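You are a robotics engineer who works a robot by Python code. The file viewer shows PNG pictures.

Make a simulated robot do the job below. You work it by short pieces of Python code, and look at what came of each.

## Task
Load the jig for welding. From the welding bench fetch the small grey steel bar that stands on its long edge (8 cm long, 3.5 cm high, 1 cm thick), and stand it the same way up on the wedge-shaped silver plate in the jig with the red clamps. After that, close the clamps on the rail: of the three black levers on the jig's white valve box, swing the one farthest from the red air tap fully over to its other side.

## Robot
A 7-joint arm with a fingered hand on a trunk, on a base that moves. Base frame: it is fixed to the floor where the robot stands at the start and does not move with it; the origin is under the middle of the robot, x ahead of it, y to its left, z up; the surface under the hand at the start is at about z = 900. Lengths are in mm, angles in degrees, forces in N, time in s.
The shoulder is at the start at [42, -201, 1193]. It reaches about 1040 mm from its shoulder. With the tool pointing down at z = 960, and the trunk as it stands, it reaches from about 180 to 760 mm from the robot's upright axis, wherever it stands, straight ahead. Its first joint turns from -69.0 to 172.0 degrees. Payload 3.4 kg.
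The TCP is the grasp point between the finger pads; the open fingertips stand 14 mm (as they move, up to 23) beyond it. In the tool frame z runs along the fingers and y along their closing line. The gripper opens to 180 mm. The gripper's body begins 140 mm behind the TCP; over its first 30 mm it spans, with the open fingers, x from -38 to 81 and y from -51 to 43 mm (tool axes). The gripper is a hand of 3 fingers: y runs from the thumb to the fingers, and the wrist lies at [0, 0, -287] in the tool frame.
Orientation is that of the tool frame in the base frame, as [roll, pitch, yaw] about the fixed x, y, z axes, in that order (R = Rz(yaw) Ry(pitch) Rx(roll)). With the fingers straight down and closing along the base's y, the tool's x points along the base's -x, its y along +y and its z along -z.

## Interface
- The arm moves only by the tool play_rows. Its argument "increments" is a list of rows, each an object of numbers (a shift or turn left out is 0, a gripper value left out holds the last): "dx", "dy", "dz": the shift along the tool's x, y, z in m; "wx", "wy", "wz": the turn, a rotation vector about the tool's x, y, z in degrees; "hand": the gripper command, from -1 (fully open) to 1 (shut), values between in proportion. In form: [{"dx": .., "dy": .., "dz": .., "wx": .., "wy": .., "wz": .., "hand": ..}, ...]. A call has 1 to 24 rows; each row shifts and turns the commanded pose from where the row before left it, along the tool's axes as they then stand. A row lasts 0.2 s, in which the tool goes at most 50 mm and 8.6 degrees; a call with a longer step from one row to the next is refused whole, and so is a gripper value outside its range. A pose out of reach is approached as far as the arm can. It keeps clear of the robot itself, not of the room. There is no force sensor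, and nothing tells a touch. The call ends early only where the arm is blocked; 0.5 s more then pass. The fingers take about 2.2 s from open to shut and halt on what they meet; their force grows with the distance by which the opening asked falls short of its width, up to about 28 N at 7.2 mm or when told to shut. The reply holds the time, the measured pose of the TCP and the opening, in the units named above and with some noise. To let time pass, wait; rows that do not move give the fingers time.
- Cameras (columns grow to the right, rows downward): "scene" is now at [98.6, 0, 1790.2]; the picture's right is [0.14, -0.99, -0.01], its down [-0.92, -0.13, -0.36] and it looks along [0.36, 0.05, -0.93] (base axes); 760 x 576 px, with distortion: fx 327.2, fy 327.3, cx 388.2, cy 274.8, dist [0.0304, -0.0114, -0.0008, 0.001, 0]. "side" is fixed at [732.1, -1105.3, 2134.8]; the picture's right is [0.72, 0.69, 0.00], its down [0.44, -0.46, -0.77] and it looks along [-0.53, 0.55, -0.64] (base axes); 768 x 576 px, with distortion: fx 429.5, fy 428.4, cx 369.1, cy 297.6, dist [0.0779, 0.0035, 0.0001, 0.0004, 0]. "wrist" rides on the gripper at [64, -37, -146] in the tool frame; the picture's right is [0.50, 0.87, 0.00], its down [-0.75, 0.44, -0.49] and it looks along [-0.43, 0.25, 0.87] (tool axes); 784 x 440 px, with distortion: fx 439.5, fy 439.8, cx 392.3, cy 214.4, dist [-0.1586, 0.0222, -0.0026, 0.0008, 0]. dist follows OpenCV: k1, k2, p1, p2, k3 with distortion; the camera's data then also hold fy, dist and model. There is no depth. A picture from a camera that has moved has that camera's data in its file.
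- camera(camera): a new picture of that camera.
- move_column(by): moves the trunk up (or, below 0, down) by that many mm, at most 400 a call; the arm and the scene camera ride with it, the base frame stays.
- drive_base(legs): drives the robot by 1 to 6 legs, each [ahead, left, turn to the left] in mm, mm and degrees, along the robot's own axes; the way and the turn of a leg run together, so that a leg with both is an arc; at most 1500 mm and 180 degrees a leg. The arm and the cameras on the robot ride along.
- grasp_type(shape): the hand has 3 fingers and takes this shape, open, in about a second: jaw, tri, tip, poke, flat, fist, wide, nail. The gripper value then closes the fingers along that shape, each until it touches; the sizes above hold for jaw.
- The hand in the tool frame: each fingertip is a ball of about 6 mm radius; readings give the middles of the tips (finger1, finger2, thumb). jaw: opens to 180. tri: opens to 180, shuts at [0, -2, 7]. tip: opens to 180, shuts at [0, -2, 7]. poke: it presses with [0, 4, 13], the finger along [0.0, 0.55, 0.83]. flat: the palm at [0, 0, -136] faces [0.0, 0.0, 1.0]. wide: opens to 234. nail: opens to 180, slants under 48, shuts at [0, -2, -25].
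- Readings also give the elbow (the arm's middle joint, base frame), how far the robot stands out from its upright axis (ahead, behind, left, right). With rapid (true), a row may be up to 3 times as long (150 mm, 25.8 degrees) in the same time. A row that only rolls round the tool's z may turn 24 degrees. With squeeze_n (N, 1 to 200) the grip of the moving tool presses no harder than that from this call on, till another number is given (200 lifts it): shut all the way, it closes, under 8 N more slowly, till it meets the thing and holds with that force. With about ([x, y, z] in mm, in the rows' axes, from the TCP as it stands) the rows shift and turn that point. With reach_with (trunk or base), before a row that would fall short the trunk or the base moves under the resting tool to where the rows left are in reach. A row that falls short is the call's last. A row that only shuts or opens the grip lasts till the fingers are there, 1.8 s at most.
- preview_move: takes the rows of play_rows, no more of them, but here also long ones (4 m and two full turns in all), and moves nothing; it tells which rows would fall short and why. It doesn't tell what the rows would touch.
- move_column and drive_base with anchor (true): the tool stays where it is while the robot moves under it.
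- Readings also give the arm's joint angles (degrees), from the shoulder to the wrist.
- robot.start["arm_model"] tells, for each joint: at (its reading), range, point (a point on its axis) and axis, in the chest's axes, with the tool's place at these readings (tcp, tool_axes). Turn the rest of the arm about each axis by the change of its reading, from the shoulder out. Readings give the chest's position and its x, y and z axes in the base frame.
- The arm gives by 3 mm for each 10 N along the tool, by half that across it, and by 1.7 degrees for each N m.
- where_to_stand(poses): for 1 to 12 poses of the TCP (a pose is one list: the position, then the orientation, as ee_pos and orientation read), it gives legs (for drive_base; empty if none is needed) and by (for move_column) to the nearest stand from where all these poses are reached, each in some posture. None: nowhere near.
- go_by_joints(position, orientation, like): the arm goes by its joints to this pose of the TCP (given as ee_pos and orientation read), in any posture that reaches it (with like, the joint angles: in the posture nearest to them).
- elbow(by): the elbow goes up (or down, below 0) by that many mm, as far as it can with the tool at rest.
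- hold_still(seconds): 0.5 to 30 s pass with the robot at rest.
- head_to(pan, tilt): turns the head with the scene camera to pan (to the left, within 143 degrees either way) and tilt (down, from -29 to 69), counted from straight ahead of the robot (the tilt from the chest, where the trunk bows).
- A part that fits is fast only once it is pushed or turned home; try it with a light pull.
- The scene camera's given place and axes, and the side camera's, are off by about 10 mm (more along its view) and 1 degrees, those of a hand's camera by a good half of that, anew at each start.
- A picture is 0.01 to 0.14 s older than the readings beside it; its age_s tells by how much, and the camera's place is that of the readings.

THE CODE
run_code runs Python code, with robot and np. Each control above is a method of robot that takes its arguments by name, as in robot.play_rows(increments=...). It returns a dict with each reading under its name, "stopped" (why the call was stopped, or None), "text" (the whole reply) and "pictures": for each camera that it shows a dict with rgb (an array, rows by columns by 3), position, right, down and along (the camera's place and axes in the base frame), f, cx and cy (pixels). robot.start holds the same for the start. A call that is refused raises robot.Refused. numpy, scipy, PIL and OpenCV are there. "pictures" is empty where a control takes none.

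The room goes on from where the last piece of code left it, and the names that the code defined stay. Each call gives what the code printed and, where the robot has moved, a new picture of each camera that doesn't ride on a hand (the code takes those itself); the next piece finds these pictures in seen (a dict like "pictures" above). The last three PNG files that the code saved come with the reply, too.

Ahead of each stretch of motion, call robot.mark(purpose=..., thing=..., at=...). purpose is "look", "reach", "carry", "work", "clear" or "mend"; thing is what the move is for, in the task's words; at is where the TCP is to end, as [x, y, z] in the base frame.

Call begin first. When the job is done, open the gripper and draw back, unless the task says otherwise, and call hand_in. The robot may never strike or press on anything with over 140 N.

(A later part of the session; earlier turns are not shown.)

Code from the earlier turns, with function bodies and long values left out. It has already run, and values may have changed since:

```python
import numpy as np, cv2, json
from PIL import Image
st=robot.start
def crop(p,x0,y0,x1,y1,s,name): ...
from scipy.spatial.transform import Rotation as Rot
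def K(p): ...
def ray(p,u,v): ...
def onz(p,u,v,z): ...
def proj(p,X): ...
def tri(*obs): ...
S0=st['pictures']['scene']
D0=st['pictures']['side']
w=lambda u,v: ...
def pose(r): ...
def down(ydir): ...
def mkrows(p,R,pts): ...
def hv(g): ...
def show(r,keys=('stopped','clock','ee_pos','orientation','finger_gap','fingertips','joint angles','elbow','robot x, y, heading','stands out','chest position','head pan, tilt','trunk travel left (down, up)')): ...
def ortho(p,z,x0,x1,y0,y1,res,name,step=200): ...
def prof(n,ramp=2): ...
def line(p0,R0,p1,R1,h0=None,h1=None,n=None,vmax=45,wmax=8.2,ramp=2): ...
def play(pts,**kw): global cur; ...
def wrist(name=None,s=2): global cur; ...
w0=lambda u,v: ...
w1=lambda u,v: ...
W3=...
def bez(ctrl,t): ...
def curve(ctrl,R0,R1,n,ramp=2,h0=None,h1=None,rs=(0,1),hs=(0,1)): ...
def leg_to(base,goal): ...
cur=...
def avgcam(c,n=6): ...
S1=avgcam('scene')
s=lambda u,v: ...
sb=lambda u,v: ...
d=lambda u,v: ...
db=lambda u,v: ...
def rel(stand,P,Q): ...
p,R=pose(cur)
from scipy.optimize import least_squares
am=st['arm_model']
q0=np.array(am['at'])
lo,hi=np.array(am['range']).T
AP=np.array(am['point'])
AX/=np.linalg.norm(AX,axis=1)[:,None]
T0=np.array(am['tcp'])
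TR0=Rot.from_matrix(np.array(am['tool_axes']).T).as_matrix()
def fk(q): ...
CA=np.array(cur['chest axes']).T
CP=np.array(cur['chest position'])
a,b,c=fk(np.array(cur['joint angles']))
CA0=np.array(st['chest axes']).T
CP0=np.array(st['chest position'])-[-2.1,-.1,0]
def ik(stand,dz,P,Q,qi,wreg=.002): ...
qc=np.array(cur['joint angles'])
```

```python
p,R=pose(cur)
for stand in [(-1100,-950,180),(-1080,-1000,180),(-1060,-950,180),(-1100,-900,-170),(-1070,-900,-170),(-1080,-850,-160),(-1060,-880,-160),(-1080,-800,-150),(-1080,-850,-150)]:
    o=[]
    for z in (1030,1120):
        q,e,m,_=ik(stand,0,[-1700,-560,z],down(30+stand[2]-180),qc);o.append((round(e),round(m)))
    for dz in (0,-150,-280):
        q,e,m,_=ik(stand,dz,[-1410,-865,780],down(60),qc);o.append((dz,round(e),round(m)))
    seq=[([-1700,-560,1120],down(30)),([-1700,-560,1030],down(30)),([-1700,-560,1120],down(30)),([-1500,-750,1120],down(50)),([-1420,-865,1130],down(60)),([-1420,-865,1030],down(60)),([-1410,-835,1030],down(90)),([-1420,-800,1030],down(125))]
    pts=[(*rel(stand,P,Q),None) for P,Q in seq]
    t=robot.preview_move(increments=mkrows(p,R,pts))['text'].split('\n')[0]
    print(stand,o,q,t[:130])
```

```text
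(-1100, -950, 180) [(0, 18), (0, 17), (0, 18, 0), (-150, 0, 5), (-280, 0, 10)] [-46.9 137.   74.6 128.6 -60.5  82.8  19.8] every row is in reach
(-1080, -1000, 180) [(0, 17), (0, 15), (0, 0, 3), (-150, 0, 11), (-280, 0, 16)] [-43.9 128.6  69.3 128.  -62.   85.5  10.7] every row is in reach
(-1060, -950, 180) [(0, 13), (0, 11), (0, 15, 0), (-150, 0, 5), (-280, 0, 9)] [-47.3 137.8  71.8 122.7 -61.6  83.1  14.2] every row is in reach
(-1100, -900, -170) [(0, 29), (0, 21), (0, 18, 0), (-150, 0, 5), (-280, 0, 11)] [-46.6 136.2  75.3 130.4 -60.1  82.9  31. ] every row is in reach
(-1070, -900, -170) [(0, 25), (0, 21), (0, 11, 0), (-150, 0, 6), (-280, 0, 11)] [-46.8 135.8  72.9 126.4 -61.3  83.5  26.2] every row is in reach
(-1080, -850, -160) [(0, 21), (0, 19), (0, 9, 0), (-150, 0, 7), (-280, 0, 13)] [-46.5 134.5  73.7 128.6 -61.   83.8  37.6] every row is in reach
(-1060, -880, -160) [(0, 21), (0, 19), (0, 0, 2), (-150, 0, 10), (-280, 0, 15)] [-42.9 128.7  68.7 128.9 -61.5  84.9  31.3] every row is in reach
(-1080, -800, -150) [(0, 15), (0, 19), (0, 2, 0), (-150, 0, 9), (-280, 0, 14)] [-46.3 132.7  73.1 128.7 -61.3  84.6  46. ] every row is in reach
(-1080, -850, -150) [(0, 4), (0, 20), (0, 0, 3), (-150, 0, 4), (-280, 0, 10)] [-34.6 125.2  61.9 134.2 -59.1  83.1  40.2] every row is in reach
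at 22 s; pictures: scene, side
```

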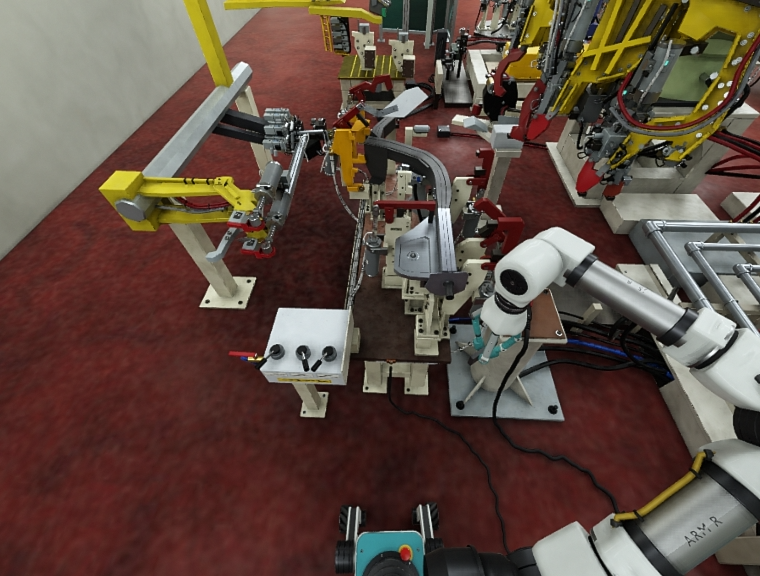

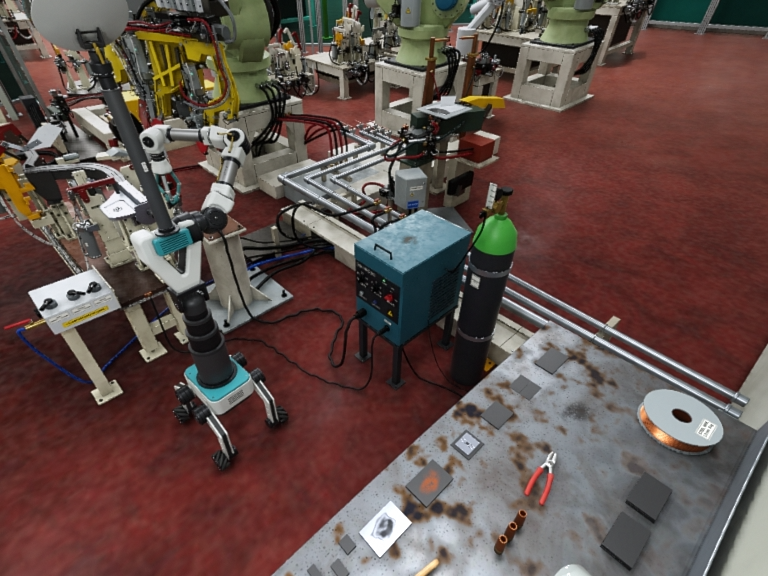

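```python
print([onz(S1,215,255,z) for z in (900,1100,1300)],[onz(S1,120,200,z) for z in (1100,1300)])
L=leg_to(cur['robot x, y, heading'],(-1080,-920,-168));print(L)
robot.mark(purpose='carry',thing='small grey steel bar',at=[-1568,-789,1130])
r=robot.drive_base(legs=[L]);cur=r;show(r)
robot.mark(purpose='look',thing='wedge-shaped silver plate',at=r['ee_pos'])
r=robot.head_to(pan=-25,tilt=62);cur=r
S2=avgcam('scene');W5=avgcam('wrist');P5=dict(cur)
Image.fromarray(W5['rgb']).resize((1568,880),Image.BICUBIC).save('a.png')
Image.fromarray(S2['rgb']).resize((1520,1152),Image.BICUBIC).save('b.png')
```

```text
[array([-1808.6, -1300.8,   900. ]), array([-1621.9, -1151.8,  1100. ]), array([-1435.1, -1002.8,  1300. ])] [array([-1877.8, -1571.9,  1100. ]), array([-1619.5, -1305.3,  1300. ])]
[282.7065825757841, 265.90770504069724, 10.800000000000011]
stopped : None
clock : 24.7
ee_pos : [-1565.9, -789.1, 1130.1]
orientation : [-179.9, 0.1, 131.4]
finger_gap : 10.3
fingertips : [[4.7, 3.6, 5.8], [-1.8, 4.3, 6.1], [-0.2, -11.5, 6.2]]
joint angles : [-28.6, 129.4, 48.8, 104.1, -56.8, 89.9, 10.9]
elbow : [-1373.2, -489.4, 1403.9]
robot x, y, heading : [-1077.4, -923.9, -168.2]
stands out : [539.0, 285.0, 260.0, 576.0]
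chest position : [-1105.4, -921.9, 1194.5]
head pan, tilt : [-0.1, 49.9]
trunk travel left (down, up) : [-300.0, 242.0]
at 26 s; pictures: scene, side, a.png, b.png
```

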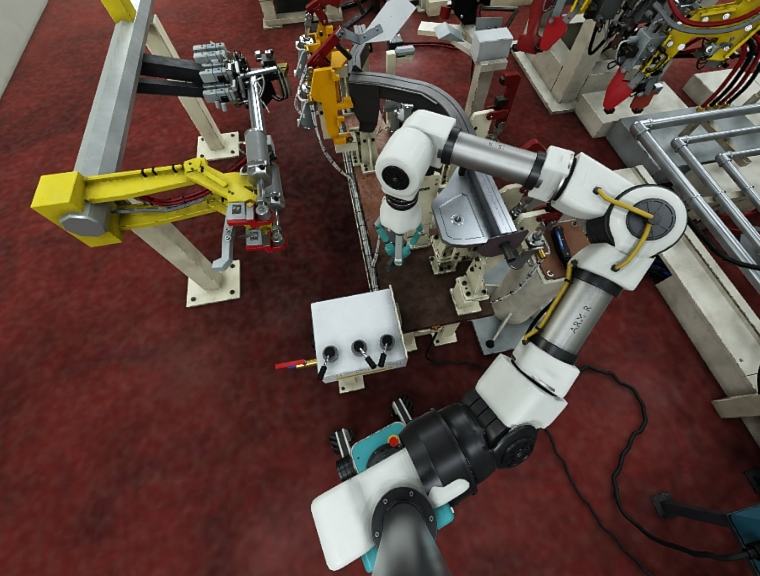

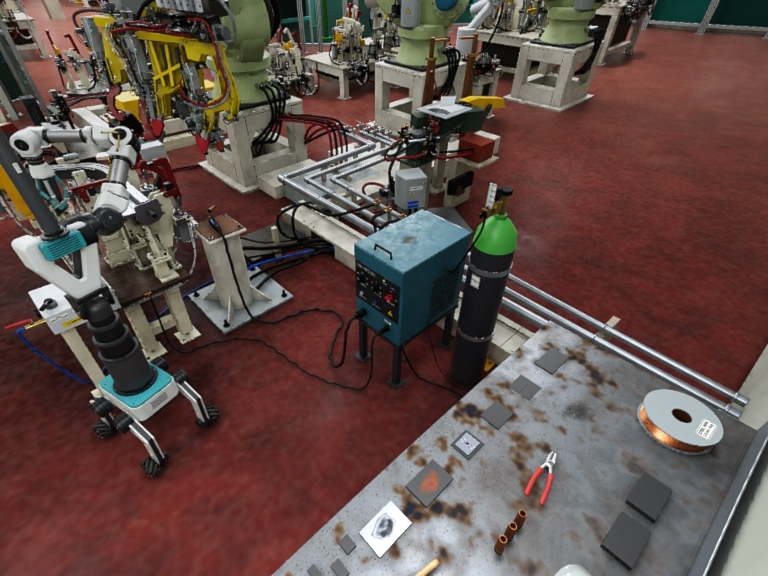

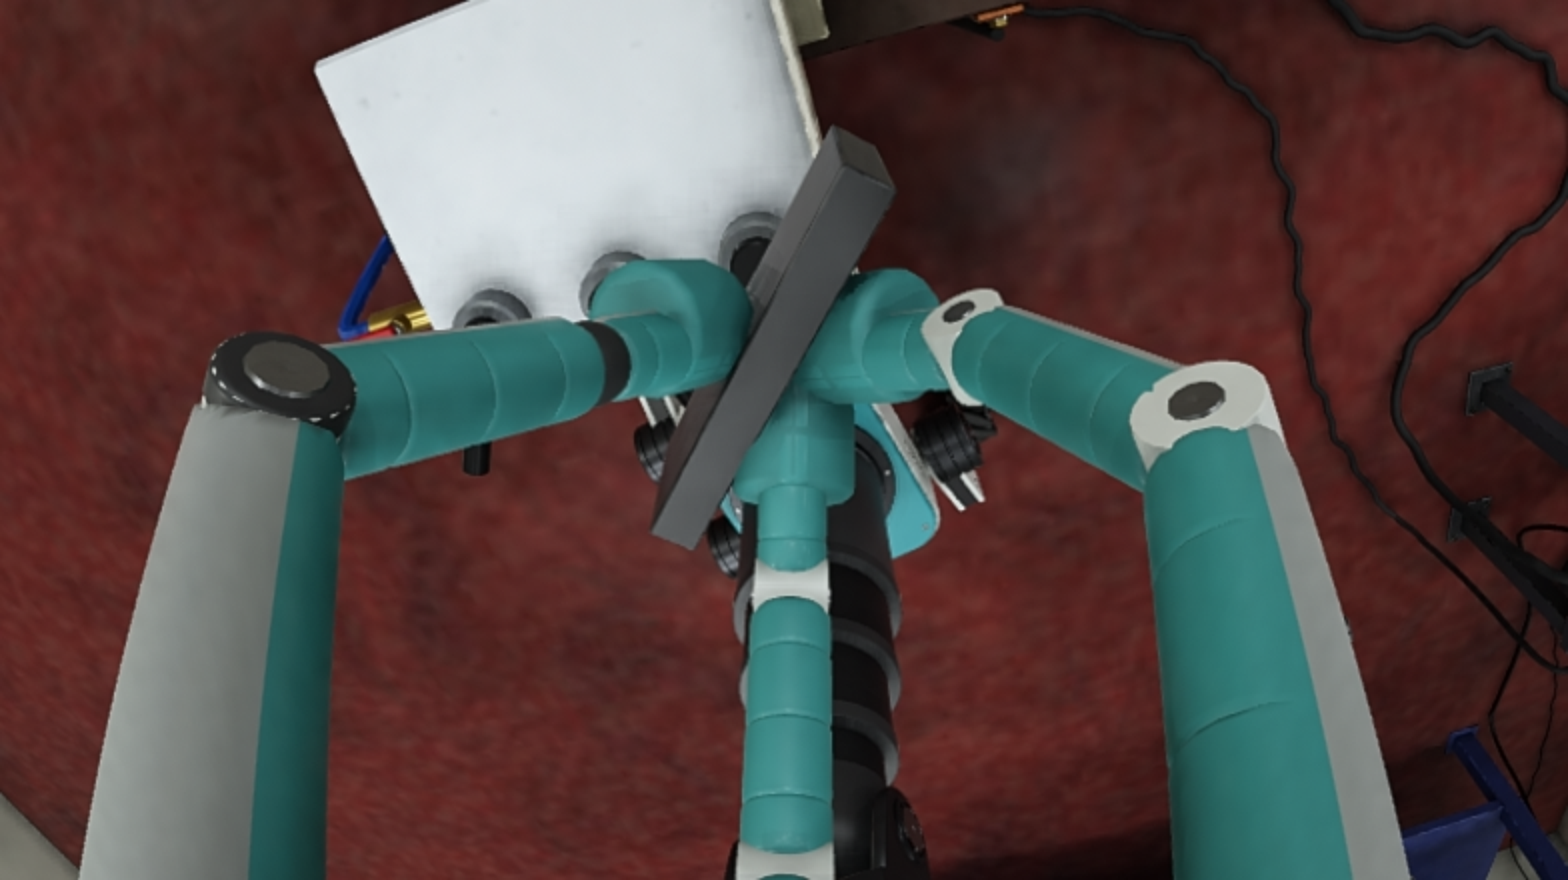

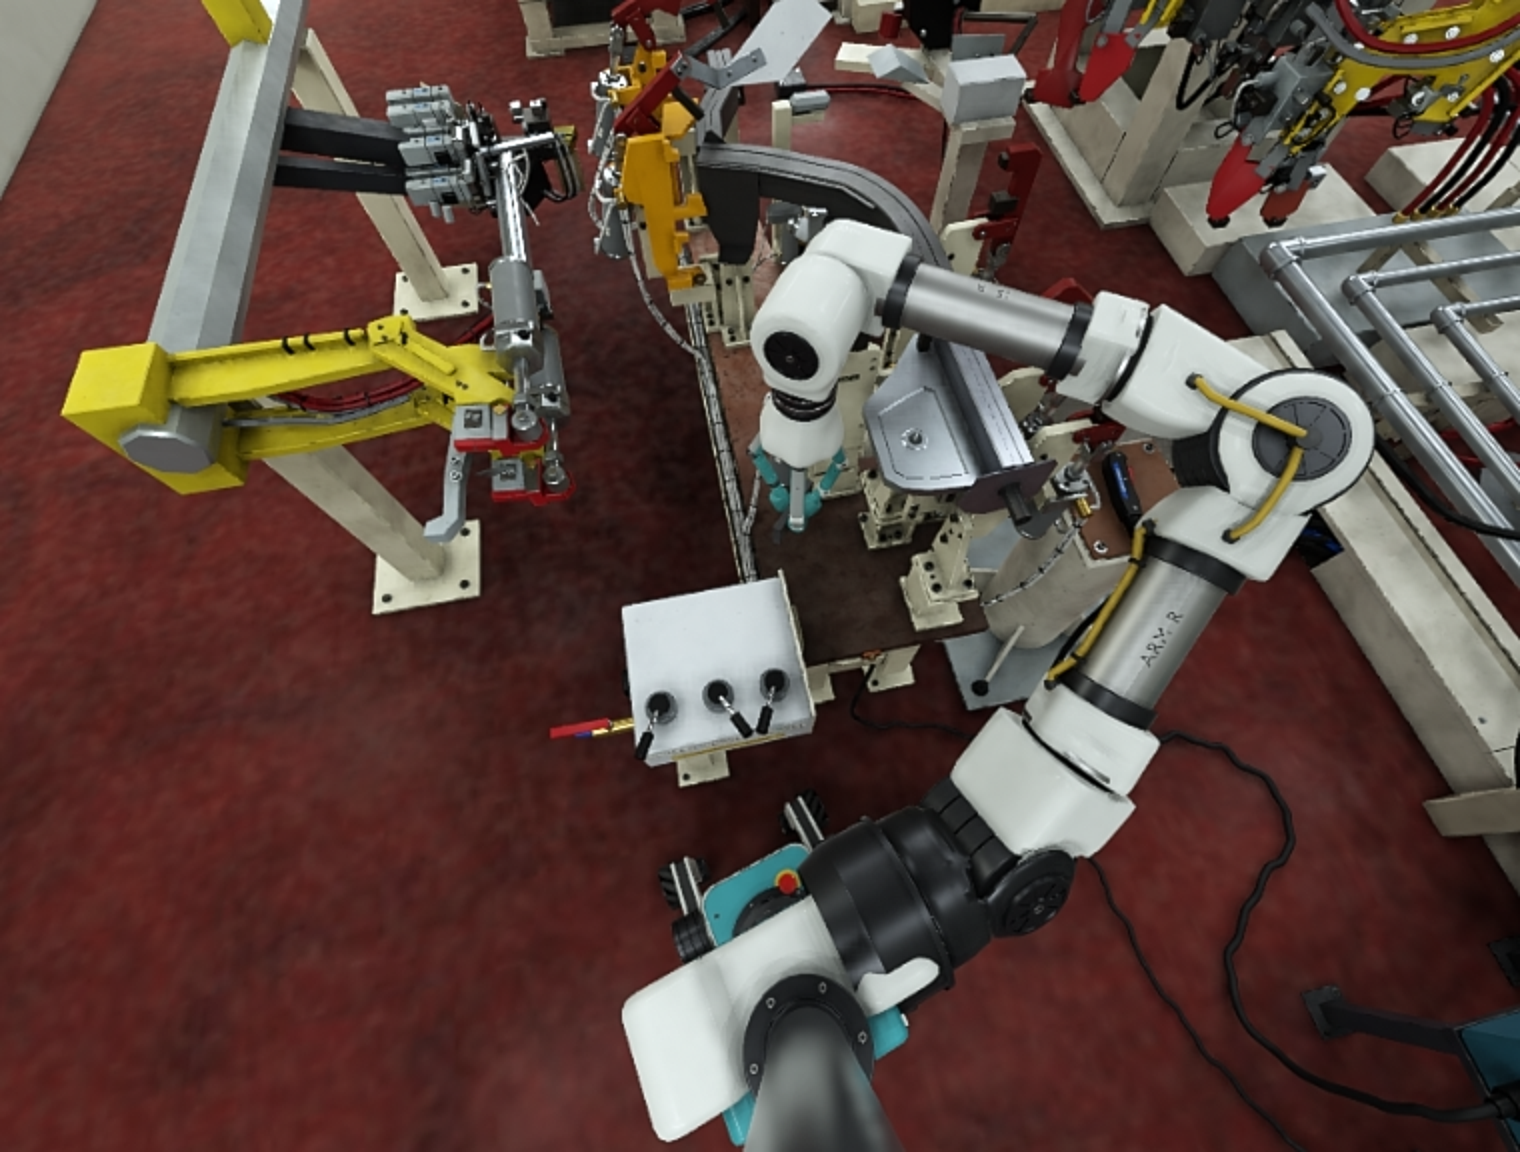

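```python
crop(S2,420,150,550,280,8,'a.png')
crop(S2,300,280,420,395,9,'b.png')
```

```text
at 26 s; pictures: a.png, b.png
```

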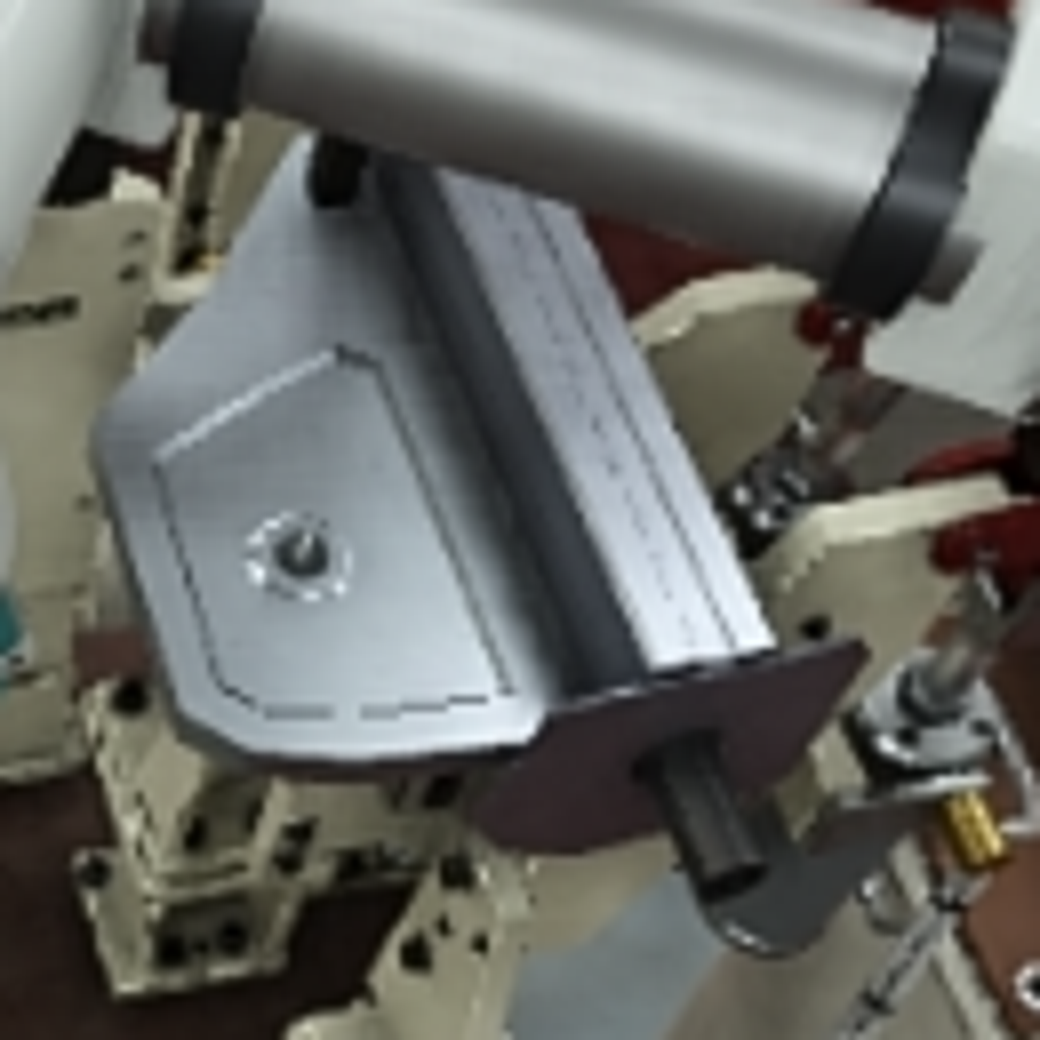

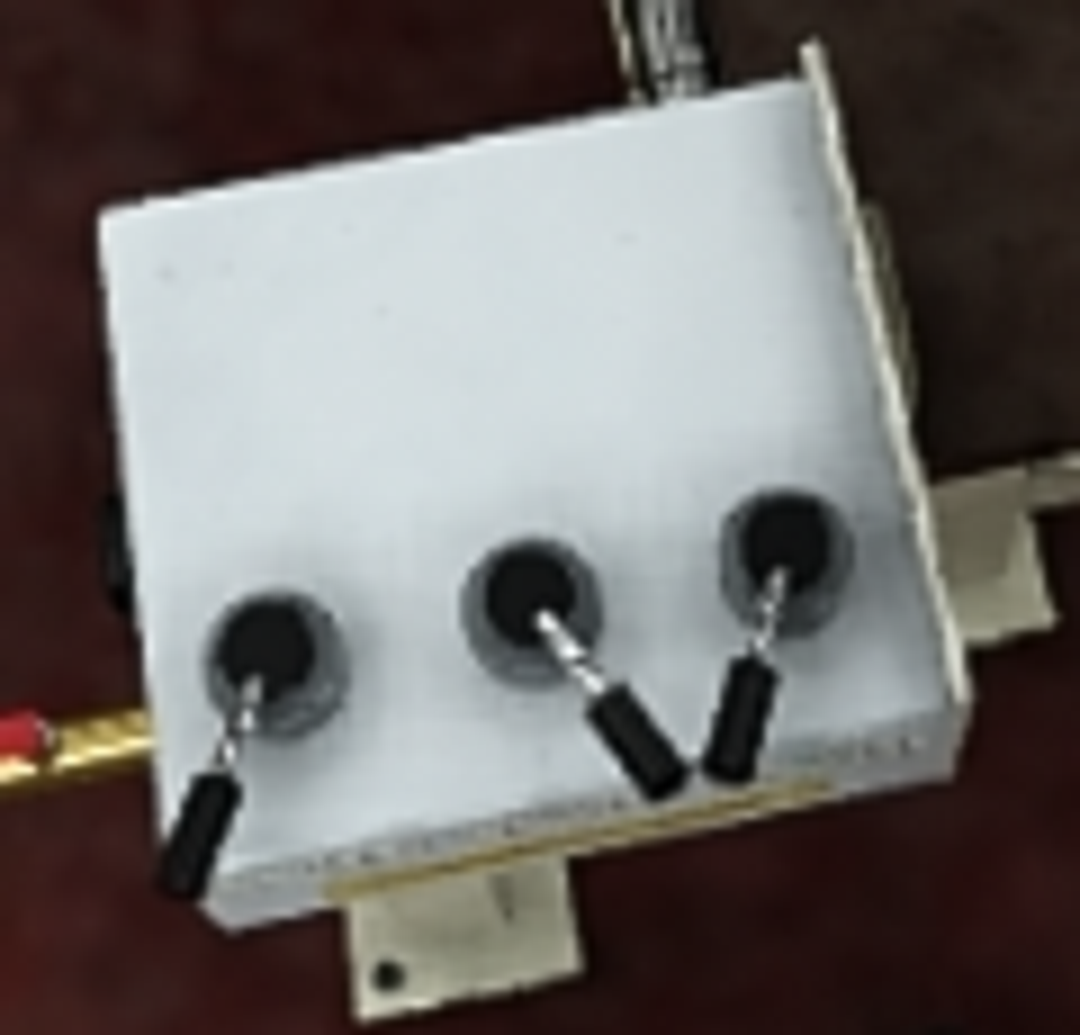

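```python
s0=lambda u,v:(380+u/6-.5,180+v/6-.5)
s1=lambda u,v:(360+u/6-.5,170+v/6-.5)
s1b=lambda u,v:(220+u/8-.5,295+v/8-.5)
s2=lambda u,v:(420+u/8-.5,150+v/8-.5)
s2b=lambda u,v:(300+u/9-.5,280+v/9-.5)
known=[(s0(485,515),[481.2,-163.1,906.2]),(s0(472,645),[411.6,-160.1,906.6]),(s0(660,672),[407.4,-249.6,907.5]),(s0(312,479),[490.9,-77.1,903.2]),(s0(154,457),[494.6,2.9,902.9]),(s0(132,603),[414.5,5.1,904.7])]
pairs={'pin':(s1(318,515),s2(300,555)),'emb_left':(s1(242,441),s2(157,460)),'emb_far':(s1(392,403),s2(340,348)),'emb_far2':(s1(412,412),s2(374,360)),'emb_nr':(s1(421,615),s2(516,692)),'emb_nl':(s1(233,578),s2(216,680)),'pl_left':(s1(214,412),s2(96,425)),'pl_far':(s1(405,283),s2(303,135)),'rail_end_l':(s1(494,607),s2(648,668)),'rail_end_r':(s1(580,606),s2(776,647)),'endplate_r':(s1(645,615),s2(862,640)),'tube':(s1(540,765),s2(735,885)),'hinge':(s1(755,580),s2(968,548)),
'box_bl':(s1b(470,103),s2b(100,213)),'box_br':(s1b(1030,122),s2b(803,78)),'box_fr':(s1b(968,622),s2b(950,708)),'hub1':(s1b(440,428),s2b(268,642)),'hub2':(s1b(655,436),s2b(528,592)),'hub3':(s1b(865,443),s2b(785,540)),'tip1':(s1b(295,588),s2b(180,888)),'tip2':(s1b(695,603),s2b(668,785)),'tip3':(s1b(745,603),s2b(727,773)),'h3in':(s1b(803,528),s2b(756,660)),'h2in':(s1b(675,520),s2b(603,695)),'side_f':(s1b(977,605),s2b(960,692))}
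floor=[((300.5,416.5),(300+358/9-.5,280+1022/9-.5)),((326,417.5),(300+582/9-.5,280+968/9-.5)),((450,416),(968/2-.25,710/2-.25)),((199,306),(373/2-.25,613/2-.25)),((246,307),(481/2-.25,596/2-.25))]
def corr(p,x):
    A=np.array([p['right'],p['down'],p['along']]).T
    B=A@Rot.from_rotvec(np.radians(x[:3])).as_matrix();q=dict(p)
    q['position']=np.array(p['position'])+A@x[3:6];q['right'],q['down'],q['along']=B.T;return q
def res(x):
    a,b,c=corr(S0,x),corr(S1,x),corr(S2,x);o=[]
    for uv,X in known: o+=list((proj(a,X)[0]-uv)/.5)
    for k,(u1,u2) in pairs.items():
        X,_=tri((b,*u1),(c,*u2));o+=list((proj(b,X)[0]-u1)/1.)+list((proj(c,X)[0]-u2)/1.)
    for u1,u2 in floor: o+=list((onz(b,*u1,0)-onz(c,*u2,0))[:2]/8)
    return np.r_[o,x[:3]/1.,x[3:]/10]
sol=least_squares(res,np.zeros(6),loss='soft_l1');xs=sol.x;print(np.round(xs,2).tolist(),np.abs(sol.fun).max())
S1c,S2c=corr(S1,xs),corr(S2,xs)
M={}
for k,(u1,u2) in pairs.items():
    M[k],e=tri((S1c,*u1),(S2c,*u2));print(k,M[k],e,tri((S1,*u1),(S2,*u2)))
print('box_bl by wrist',tri((W5,316/2-.25,67/2-.25),(S2c,*s2b(100,213)),(S1c,*s1b(470,103))))
zp=np.mean([M[k][2] for k in M if k.startswith('emb')]);print(zp)
ortho(S2c,zp,-1950,-1550,-680,-280,.4,'a.png',50);
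```

```text
[-0.67, 0.86, 0.9, -9.15, 0.29, -15.21] 2.2015093019422807
pin [-1747.5  -538.9   952.9] [0.4, 0.4] (array([-1760.8,  -549.6,   960.7]), [0.7, 0.7])
emb_left [-1799.5  -583.6   963.8] [0.3, 0.3] (array([-1810. ,  -595. ,   973.2]), [0.6, 0.6])
emb_far [-1843.4  -487.    953.3] [0.8, 0.8] (array([-1856.1,  -500.5,   962.3]), [0.9, 0.9])
emb_far2 [-1833.8  -475.4   954. ] [0.3, 0.3] (array([-1847.1,  -488.9,   962.7]), [0.3, 0.3])
emb_nr [-1657.7  -485.9   965.6] [0.1, 0.1] (array([-1674.2,  -495. ,   970.5]), [0.2, 0.2])
emb_nl [-1699.   -591.1   952. ] [0.7, 0.7] (array([-1711.8,  -600.1,   959.4]), [1.3, 1.3])
pl_left [-1824.8  -600.9   962.7] [0.8, 0.8] (array([-1834.1,  -612.6,   972.9]), [0.4, 0.4])
pl_far [-1944.4  -471.1   967.9] [3.4, 3.4] (array([-1954.9,  -487.2,   978.6]), [3.2, 3.2])
rail_end_l [-1638.1  -450.2   996.1] [0.1, 0.1] (array([-1655.6,  -459.2,   999.9]), [0.3, 0.3])
rail_end_r [-1630.4  -405.7  1005. ] [0.4, 0.4] (array([-1649.3,  -414.8,  1007.9]), [0.2, 0.2])
endplate_r [-1628.9  -369.6   998.7] [0.4, 0.4] (array([-1648.9,  -378.9,  1001.2]), [0.4, 0.4])
tube [-1568.6  -426.4   942.4] [0.8, 0.8] (array([-1589. ,  -433.8,   944.6]), [0.4, 0.4])
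hinge [-1669.4  -298.    979.5] [1.0, 1.0] (array([-1691. ,  -308.7,   982.1]), [1.1, 1.1])
box_bl [-1679.5 -1070.6   722. ] [0.2, 0.2] (array([-1683.9, -1071.9,   735.8]), [2.1, 2.1])
box_br [-1663.9  -786.8   727. ] [1.4, 1.4] (array([-1675.9,  -792.7,   737.4]), [2.8, 2.8])
box_fr [-1408.2  -796.7   718.7] [0.5, 0.5] (array([-1424.9,  -797.1,   723. ]), [2.3, 2.3])
hub1 [-1481.8 -1031.3   762.1] [1.2, 1.2] (array([-1490.8, -1029.6,   770.6]), [3.3, 3.3])
hub2 [-1478.1  -937.2   758.4] [0.2, 0.2] (array([-1489.5,  -937. ,   765.9]), [2.2, 2.2])
hub3 [-1472.4  -842.9   761.8] [0.4, 0.4] (array([-1486.2,  -843.9,   768.1]), [2.2, 2.2])
tip1 [-1404.3 -1073.2   770.5] [0.8, 0.8] (array([-1413.7, -1069.5,   777.1]), [3.1, 3.1])
tip2 [-1396.4  -904.3   769.4] [0.7, 0.7] (array([-1409.9,  -903. ,   774.5]), [2.7, 2.7])
tip3 [-1395.4  -883.3   770.5] [0.3, 0.3] (array([-1409.4,  -882.2,   775.3]), [2.3, 2.3])
h3in [-1431.7  -864.1   765.1] [0.9, 0.9] (array([-1445.6,  -864.1,   770.6]), [2.8, 2.8])
h2in [-1432.6  -918.9   770.2] [0.0, 0.0] (array([-1445.2,  -918. ,   776.3]), [2.0, 2.0])
side_f [-1411.3  -792.3   728.5] [0.1, 0.1] (array([-1427.9,  -792.8,   732.7]), [1.7, 1.7])
box_bl by wrist (array([-1681. , -1070.5,   717.9]), [2.5, 0.7, 1.8])
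957.7463942206147
at 26 s; pictures: a.png
```

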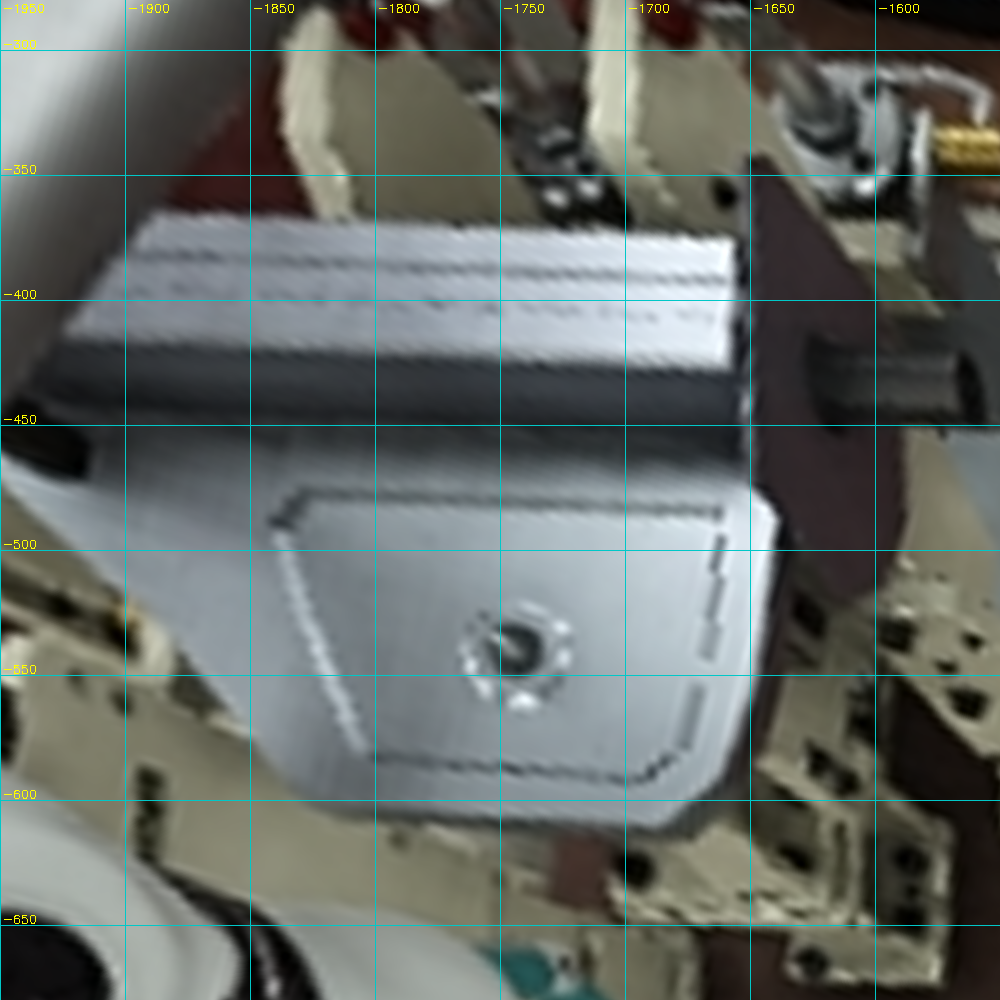

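```python
U=np.array([np.cos(np.radians(-2.5)),np.sin(np.radians(-2.5)),0]);V=np.array([-U[1],U[0],0])
def vplane(p,P0,y0,y1,z0,z1,res,step=50):
    ys=np.arange(y0,y1,res);zs=np.arange(z1,z0,-res);Y,Z=np.meshgrid(ys,zs)
    P=np.array([P0[0],P0[1],0])+(Y.ravel()[:,None]-P0[1])*V+Z.ravel()[:,None]*[0,0,1]
    uv=proj(p,P).astype(np.float32)
    im=cv2.remap(np.ascontiguousarray(p['rgb']),uv[:,0].reshape(Y.shape),uv[:,1].reshape(Y.shape),cv2.INTER_CUBIC)
    im=(255*(im/255.)**.75).astype(np.uint8)
    for x in np.arange(np.ceil(y0/step)*step,y1,step):
        u=int((x-y0)/res);cv2.line(im,(u,0),(u,im.shape[0]),(0,200,200),1);cv2.putText(im,str(int(x)),(u+2,12),0,.4,(255,255,0),1)
    for y in np.arange(np.ceil(z0/step)*step,z1,step):
        v=int((z1-y)/res);cv2.line(im,(0,v),(im.shape[1],v),(0,200,200),1);cv2.putText(im,str(int(y)),(2,v-2),0,.4,(255,255,0),1)
    return im
h2,e=tri((S1c,*s1(745,452)),(S2c,*s2(843,324)));print('hinge2',h2,e)
h1,e=tri((S1c,*s1(757,579)),(S2c,*s2(990,556)));print('hinge1',h1,e)
Image.fromarray(vplane(S1c,h1,-560,-100,850,1300,.5)).save('a.png')
Image.fromarray(vplane(S1c,h2,-560,-100,850,1300,.5)).save('b.png')
crop(S2,470,50,570,170,8,'c.png')
```

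```text
hinge2 [-1814.8  -265.8   936. ] [0.7, 0.7]
hinge1 [-1654.2  -304.1   997.1] [1.6, 1.6]
at 26 s; pictures: a.png, b.png, c.png
```

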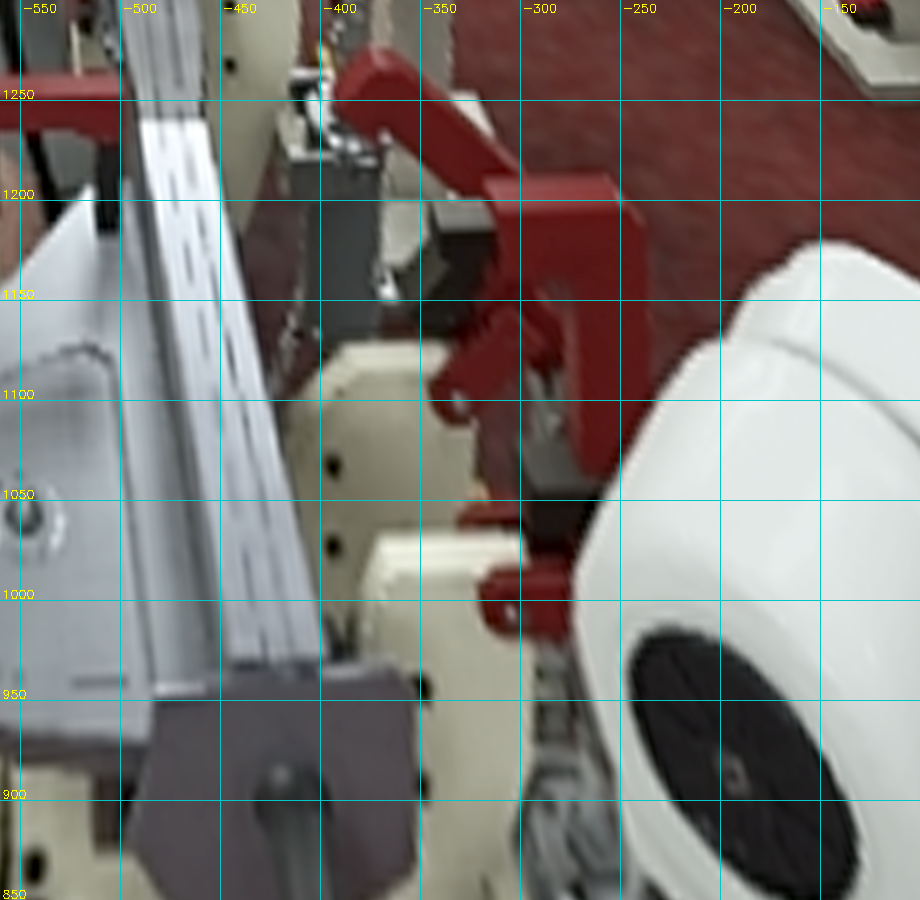

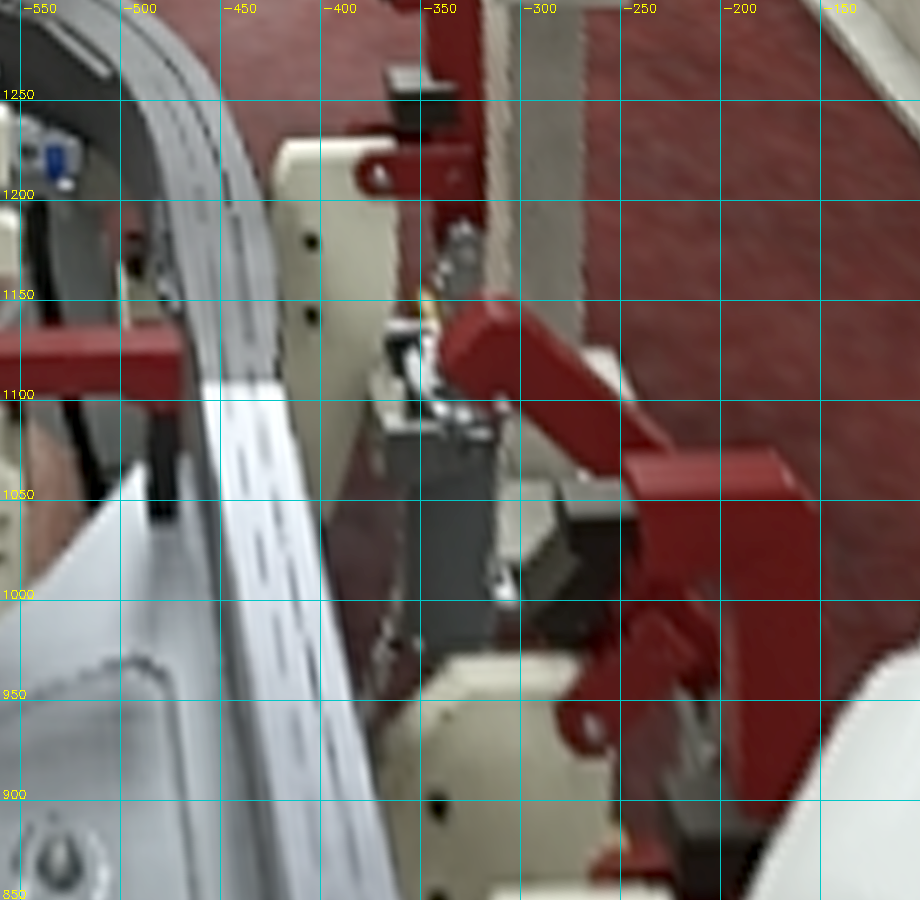

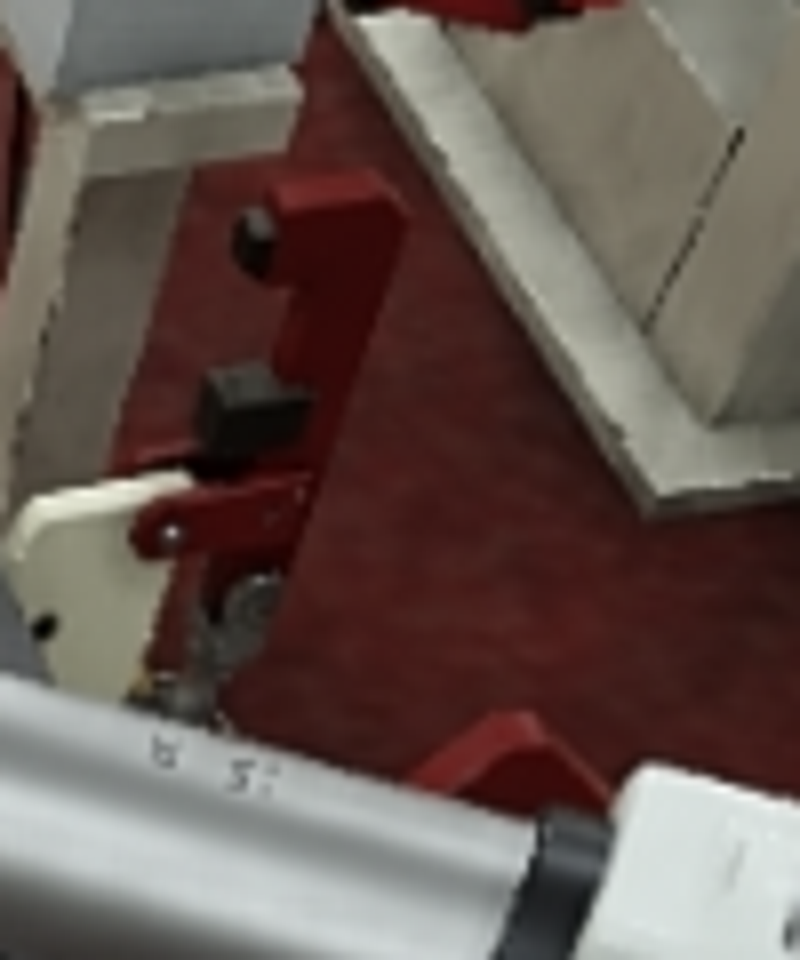

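```python
p,R=pose(cur)
H=np.array([-1790,-537,1090.])
pts=curve([p,[-1740,-590,1135],H],R,down(13),14,ramp=3)
t=robot.preview_move(increments=mkrows(p,R,pts+[(H-[0,0,105],down(13),None)]))['text'];print(t)
if 'every row' in t:
    robot.mark(purpose='carry',thing='small grey steel bar',at=H.tolist())
    r=play(pts);show(r)
    W6=avgcam('wrist');P6=dict(cur);S3=avgcam('scene')
    Image.fromarray(W6['rgb']).resize((1568,880),Image.BICUBIC).save('a.png')
```

```text
every row is in reach
fingertips at the last pose, as now bent (base frame): [[-1787.0, -533.0, 979.0], [-1785.0, -539.0, 979.0], [-1801.0, -541.0, 979.0]]
stopped : None
clock : 30.1
ee_pos : [-1789.1, -540.7, 1090.2]
orientation : [-179.9, -0.3, 103.1]
finger_gap : 10.3
fingertips : [[4.7, 3.6, 5.8], [-1.8, 4.3, 6.1], [-0.2, -11.5, 6.2]]
joint angles : [-44.9, 130.3, 38.4, 50.1, -60.1, 92.7, -11.9]
elbow : [-1430.7, -502.7, 1347.3]
robot x, y, heading : [-1077.5, -923.7, -168.2]
stands out : [687.0, 285.0, 260.0, 625.0]
chest position : [-1106.7, -920.2, 1195.0]
head pan, tilt : [-24.9, 62.0]
trunk travel left (down, up) : [-300.0, 242.0]
at 30 s; pictures: scene, side, a.png
```

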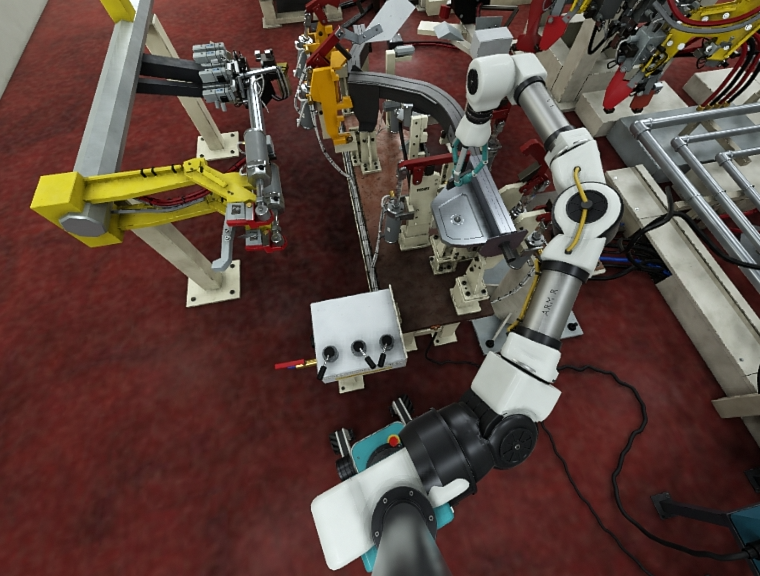

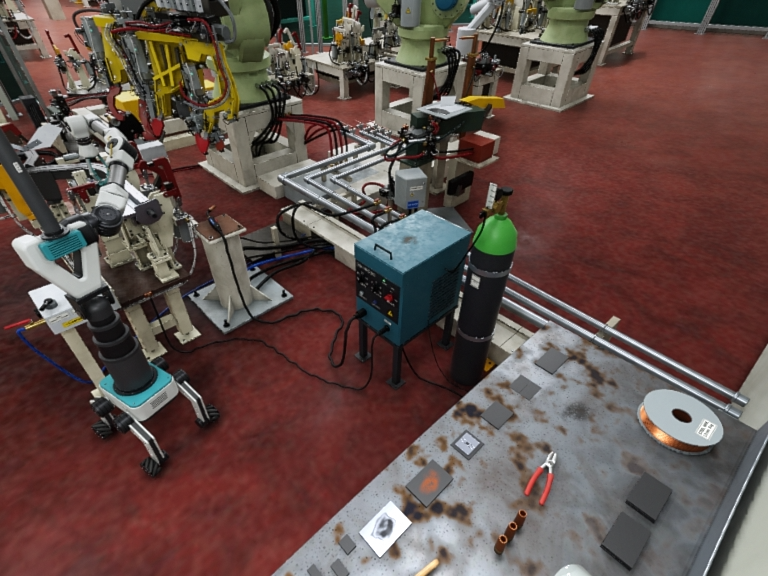

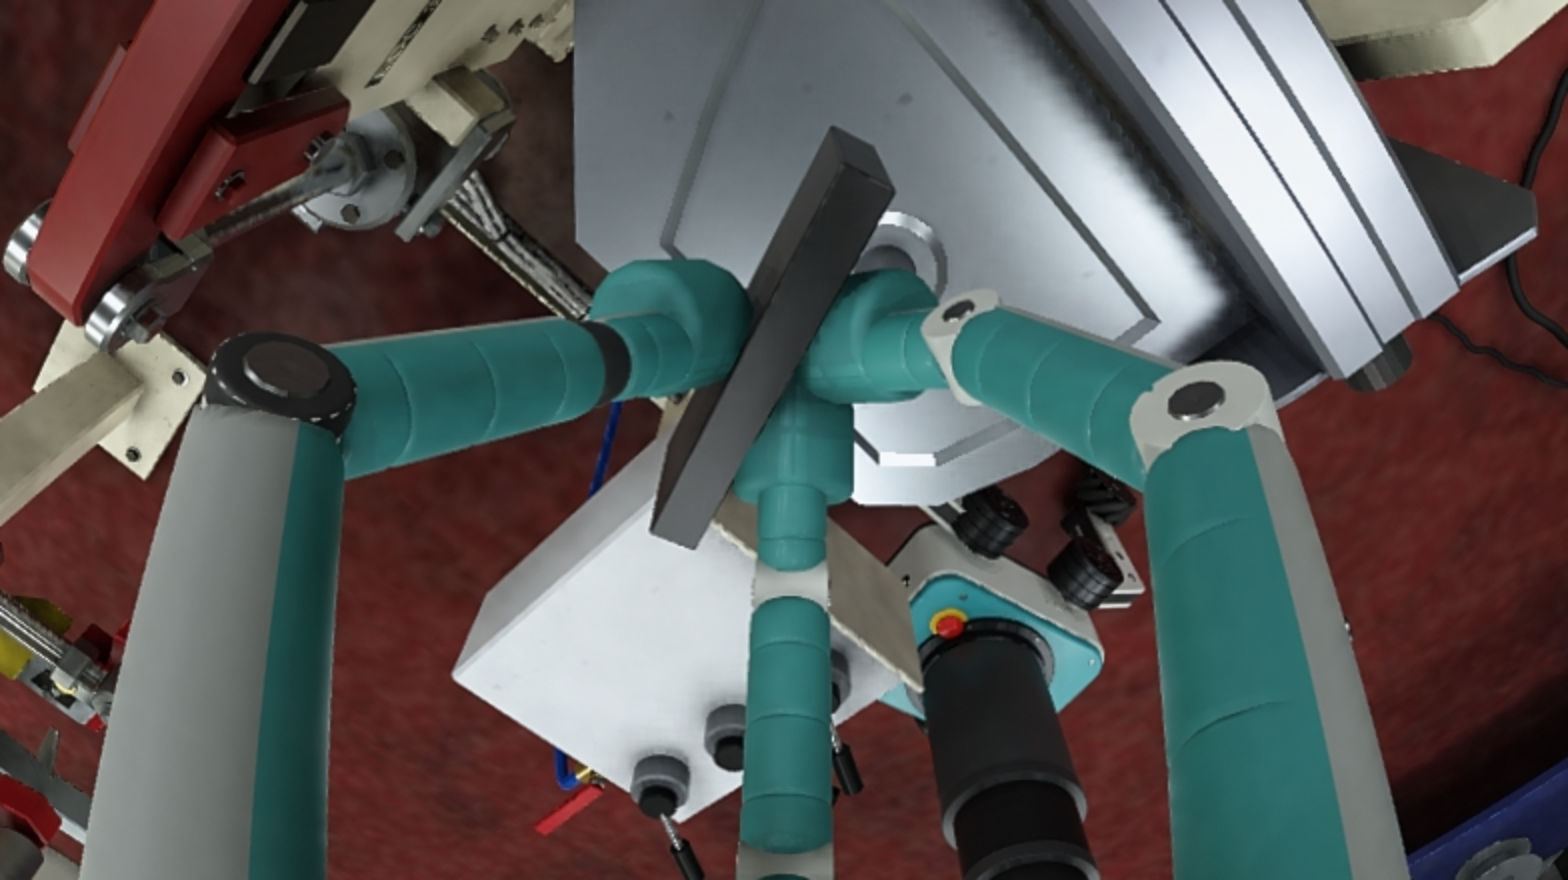

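```python
w6=lambda u,v:(W6,u/2-.25,v/2-.25)
for k,uv in dict(emb_left=(668,247),emb_nr=(1152,320),emb_nl=(880,459),pl_left=(575,241),rail_end_l=(1342,378),rail_end_r=(1460,283),box_bl=(453,676),hub1=(657,801),tip3=(851,790)).items():
    print(k,tri(w6(*uv),(S2c,*pairs[k][1])),tri(w6(*uv),(S1c,*pairs[k][0])))
def incam(W,P):  # camera in the tool frame
    p,R=pose(P);q=dict(W);q['position']=R.inv().apply(W['position']-p)
    for k in('right','down','along'): q[k]=R.inv().apply(W[k])
    return q
WT=incam(W6,P6);print(WT['position'],WT['right']*100,WT['down']*100,WT['along']*100)
crop(W3,310,50,460,285,4.4,'x.png');a=np.array(Image.open('x.png'));crop(W6,310,50,460,285,4.4,'x.png');b=np.array(Image.open('x.png'))
import os;os.remove('x.png')
Image.fromarray((255*(np.hstack([a,b])/255.)**.7).astype(np.uint8)).save('a.png')
ortho(W6,958,-1900,-1600,-650,-380,.3,'b.png',50);
S3c=corr(S3,xs);crop(S3,425,125,525,260,8,'c.png')
```

```text
emb_left (array([-1807.1,  -579.2,   953.6]), [0.3, 0.3]) (array([-1807.6,  -581.2,   953.9]), [2.3, 2.3])
emb_nr (array([-1664.9,  -480.5,   953. ]), [0.9, 0.9]) (array([-1666.7,  -482.7,   954.8]), [1.4, 1.4])
emb_nl (array([-1697.2,  -589.6,   954.3]), [2.2, 2.2]) (array([-1696. ,  -589.8,   953.6]), [1.9, 1.9])
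pl_left (array([-1831.2,  -598.3,   953.5]), [0.4, 0.4]) (array([-1832. ,  -599.1,   955.7]), [1.3, 1.3])
rail_end_l (array([-1634.4,  -451.1,  1002.6]), [2.5, 2.5]) (array([-1633. ,  -450.1,  1002.3]), [1.4, 1.4])
rail_end_r (array([-1631.8,  -402.9,  1002. ]), [1.0, 1.0]) (array([-1632.6,  -403.6,  1003.3]), [1.3, 1.3])
box_bl (array([-1681.5, -1070.7,   715.4]), [1.3, 1.3]) (array([-1681.6, -1071.3,   716. ]), [2.0, 2.0])
hub1 (array([-1483.9, -1030.6,   755.5]), [0.9, 0.9]) (array([-1483.1, -1032.9,   754.9]), [1.9, 1.9])
tip3 (array([-1394.4,  -883.7,   777.5]), [0.4, 0.4]) (array([-1393.5,  -883.4,   776.3]), [1.4, 1.4])
[  64.9  -36.8 -147.1] [50.1 86.6  0.3] [-75.2  43.6 -49.4] [-42.9  24.5  87. ]
at 30 s; pictures: a.png, b.png, c.png
```

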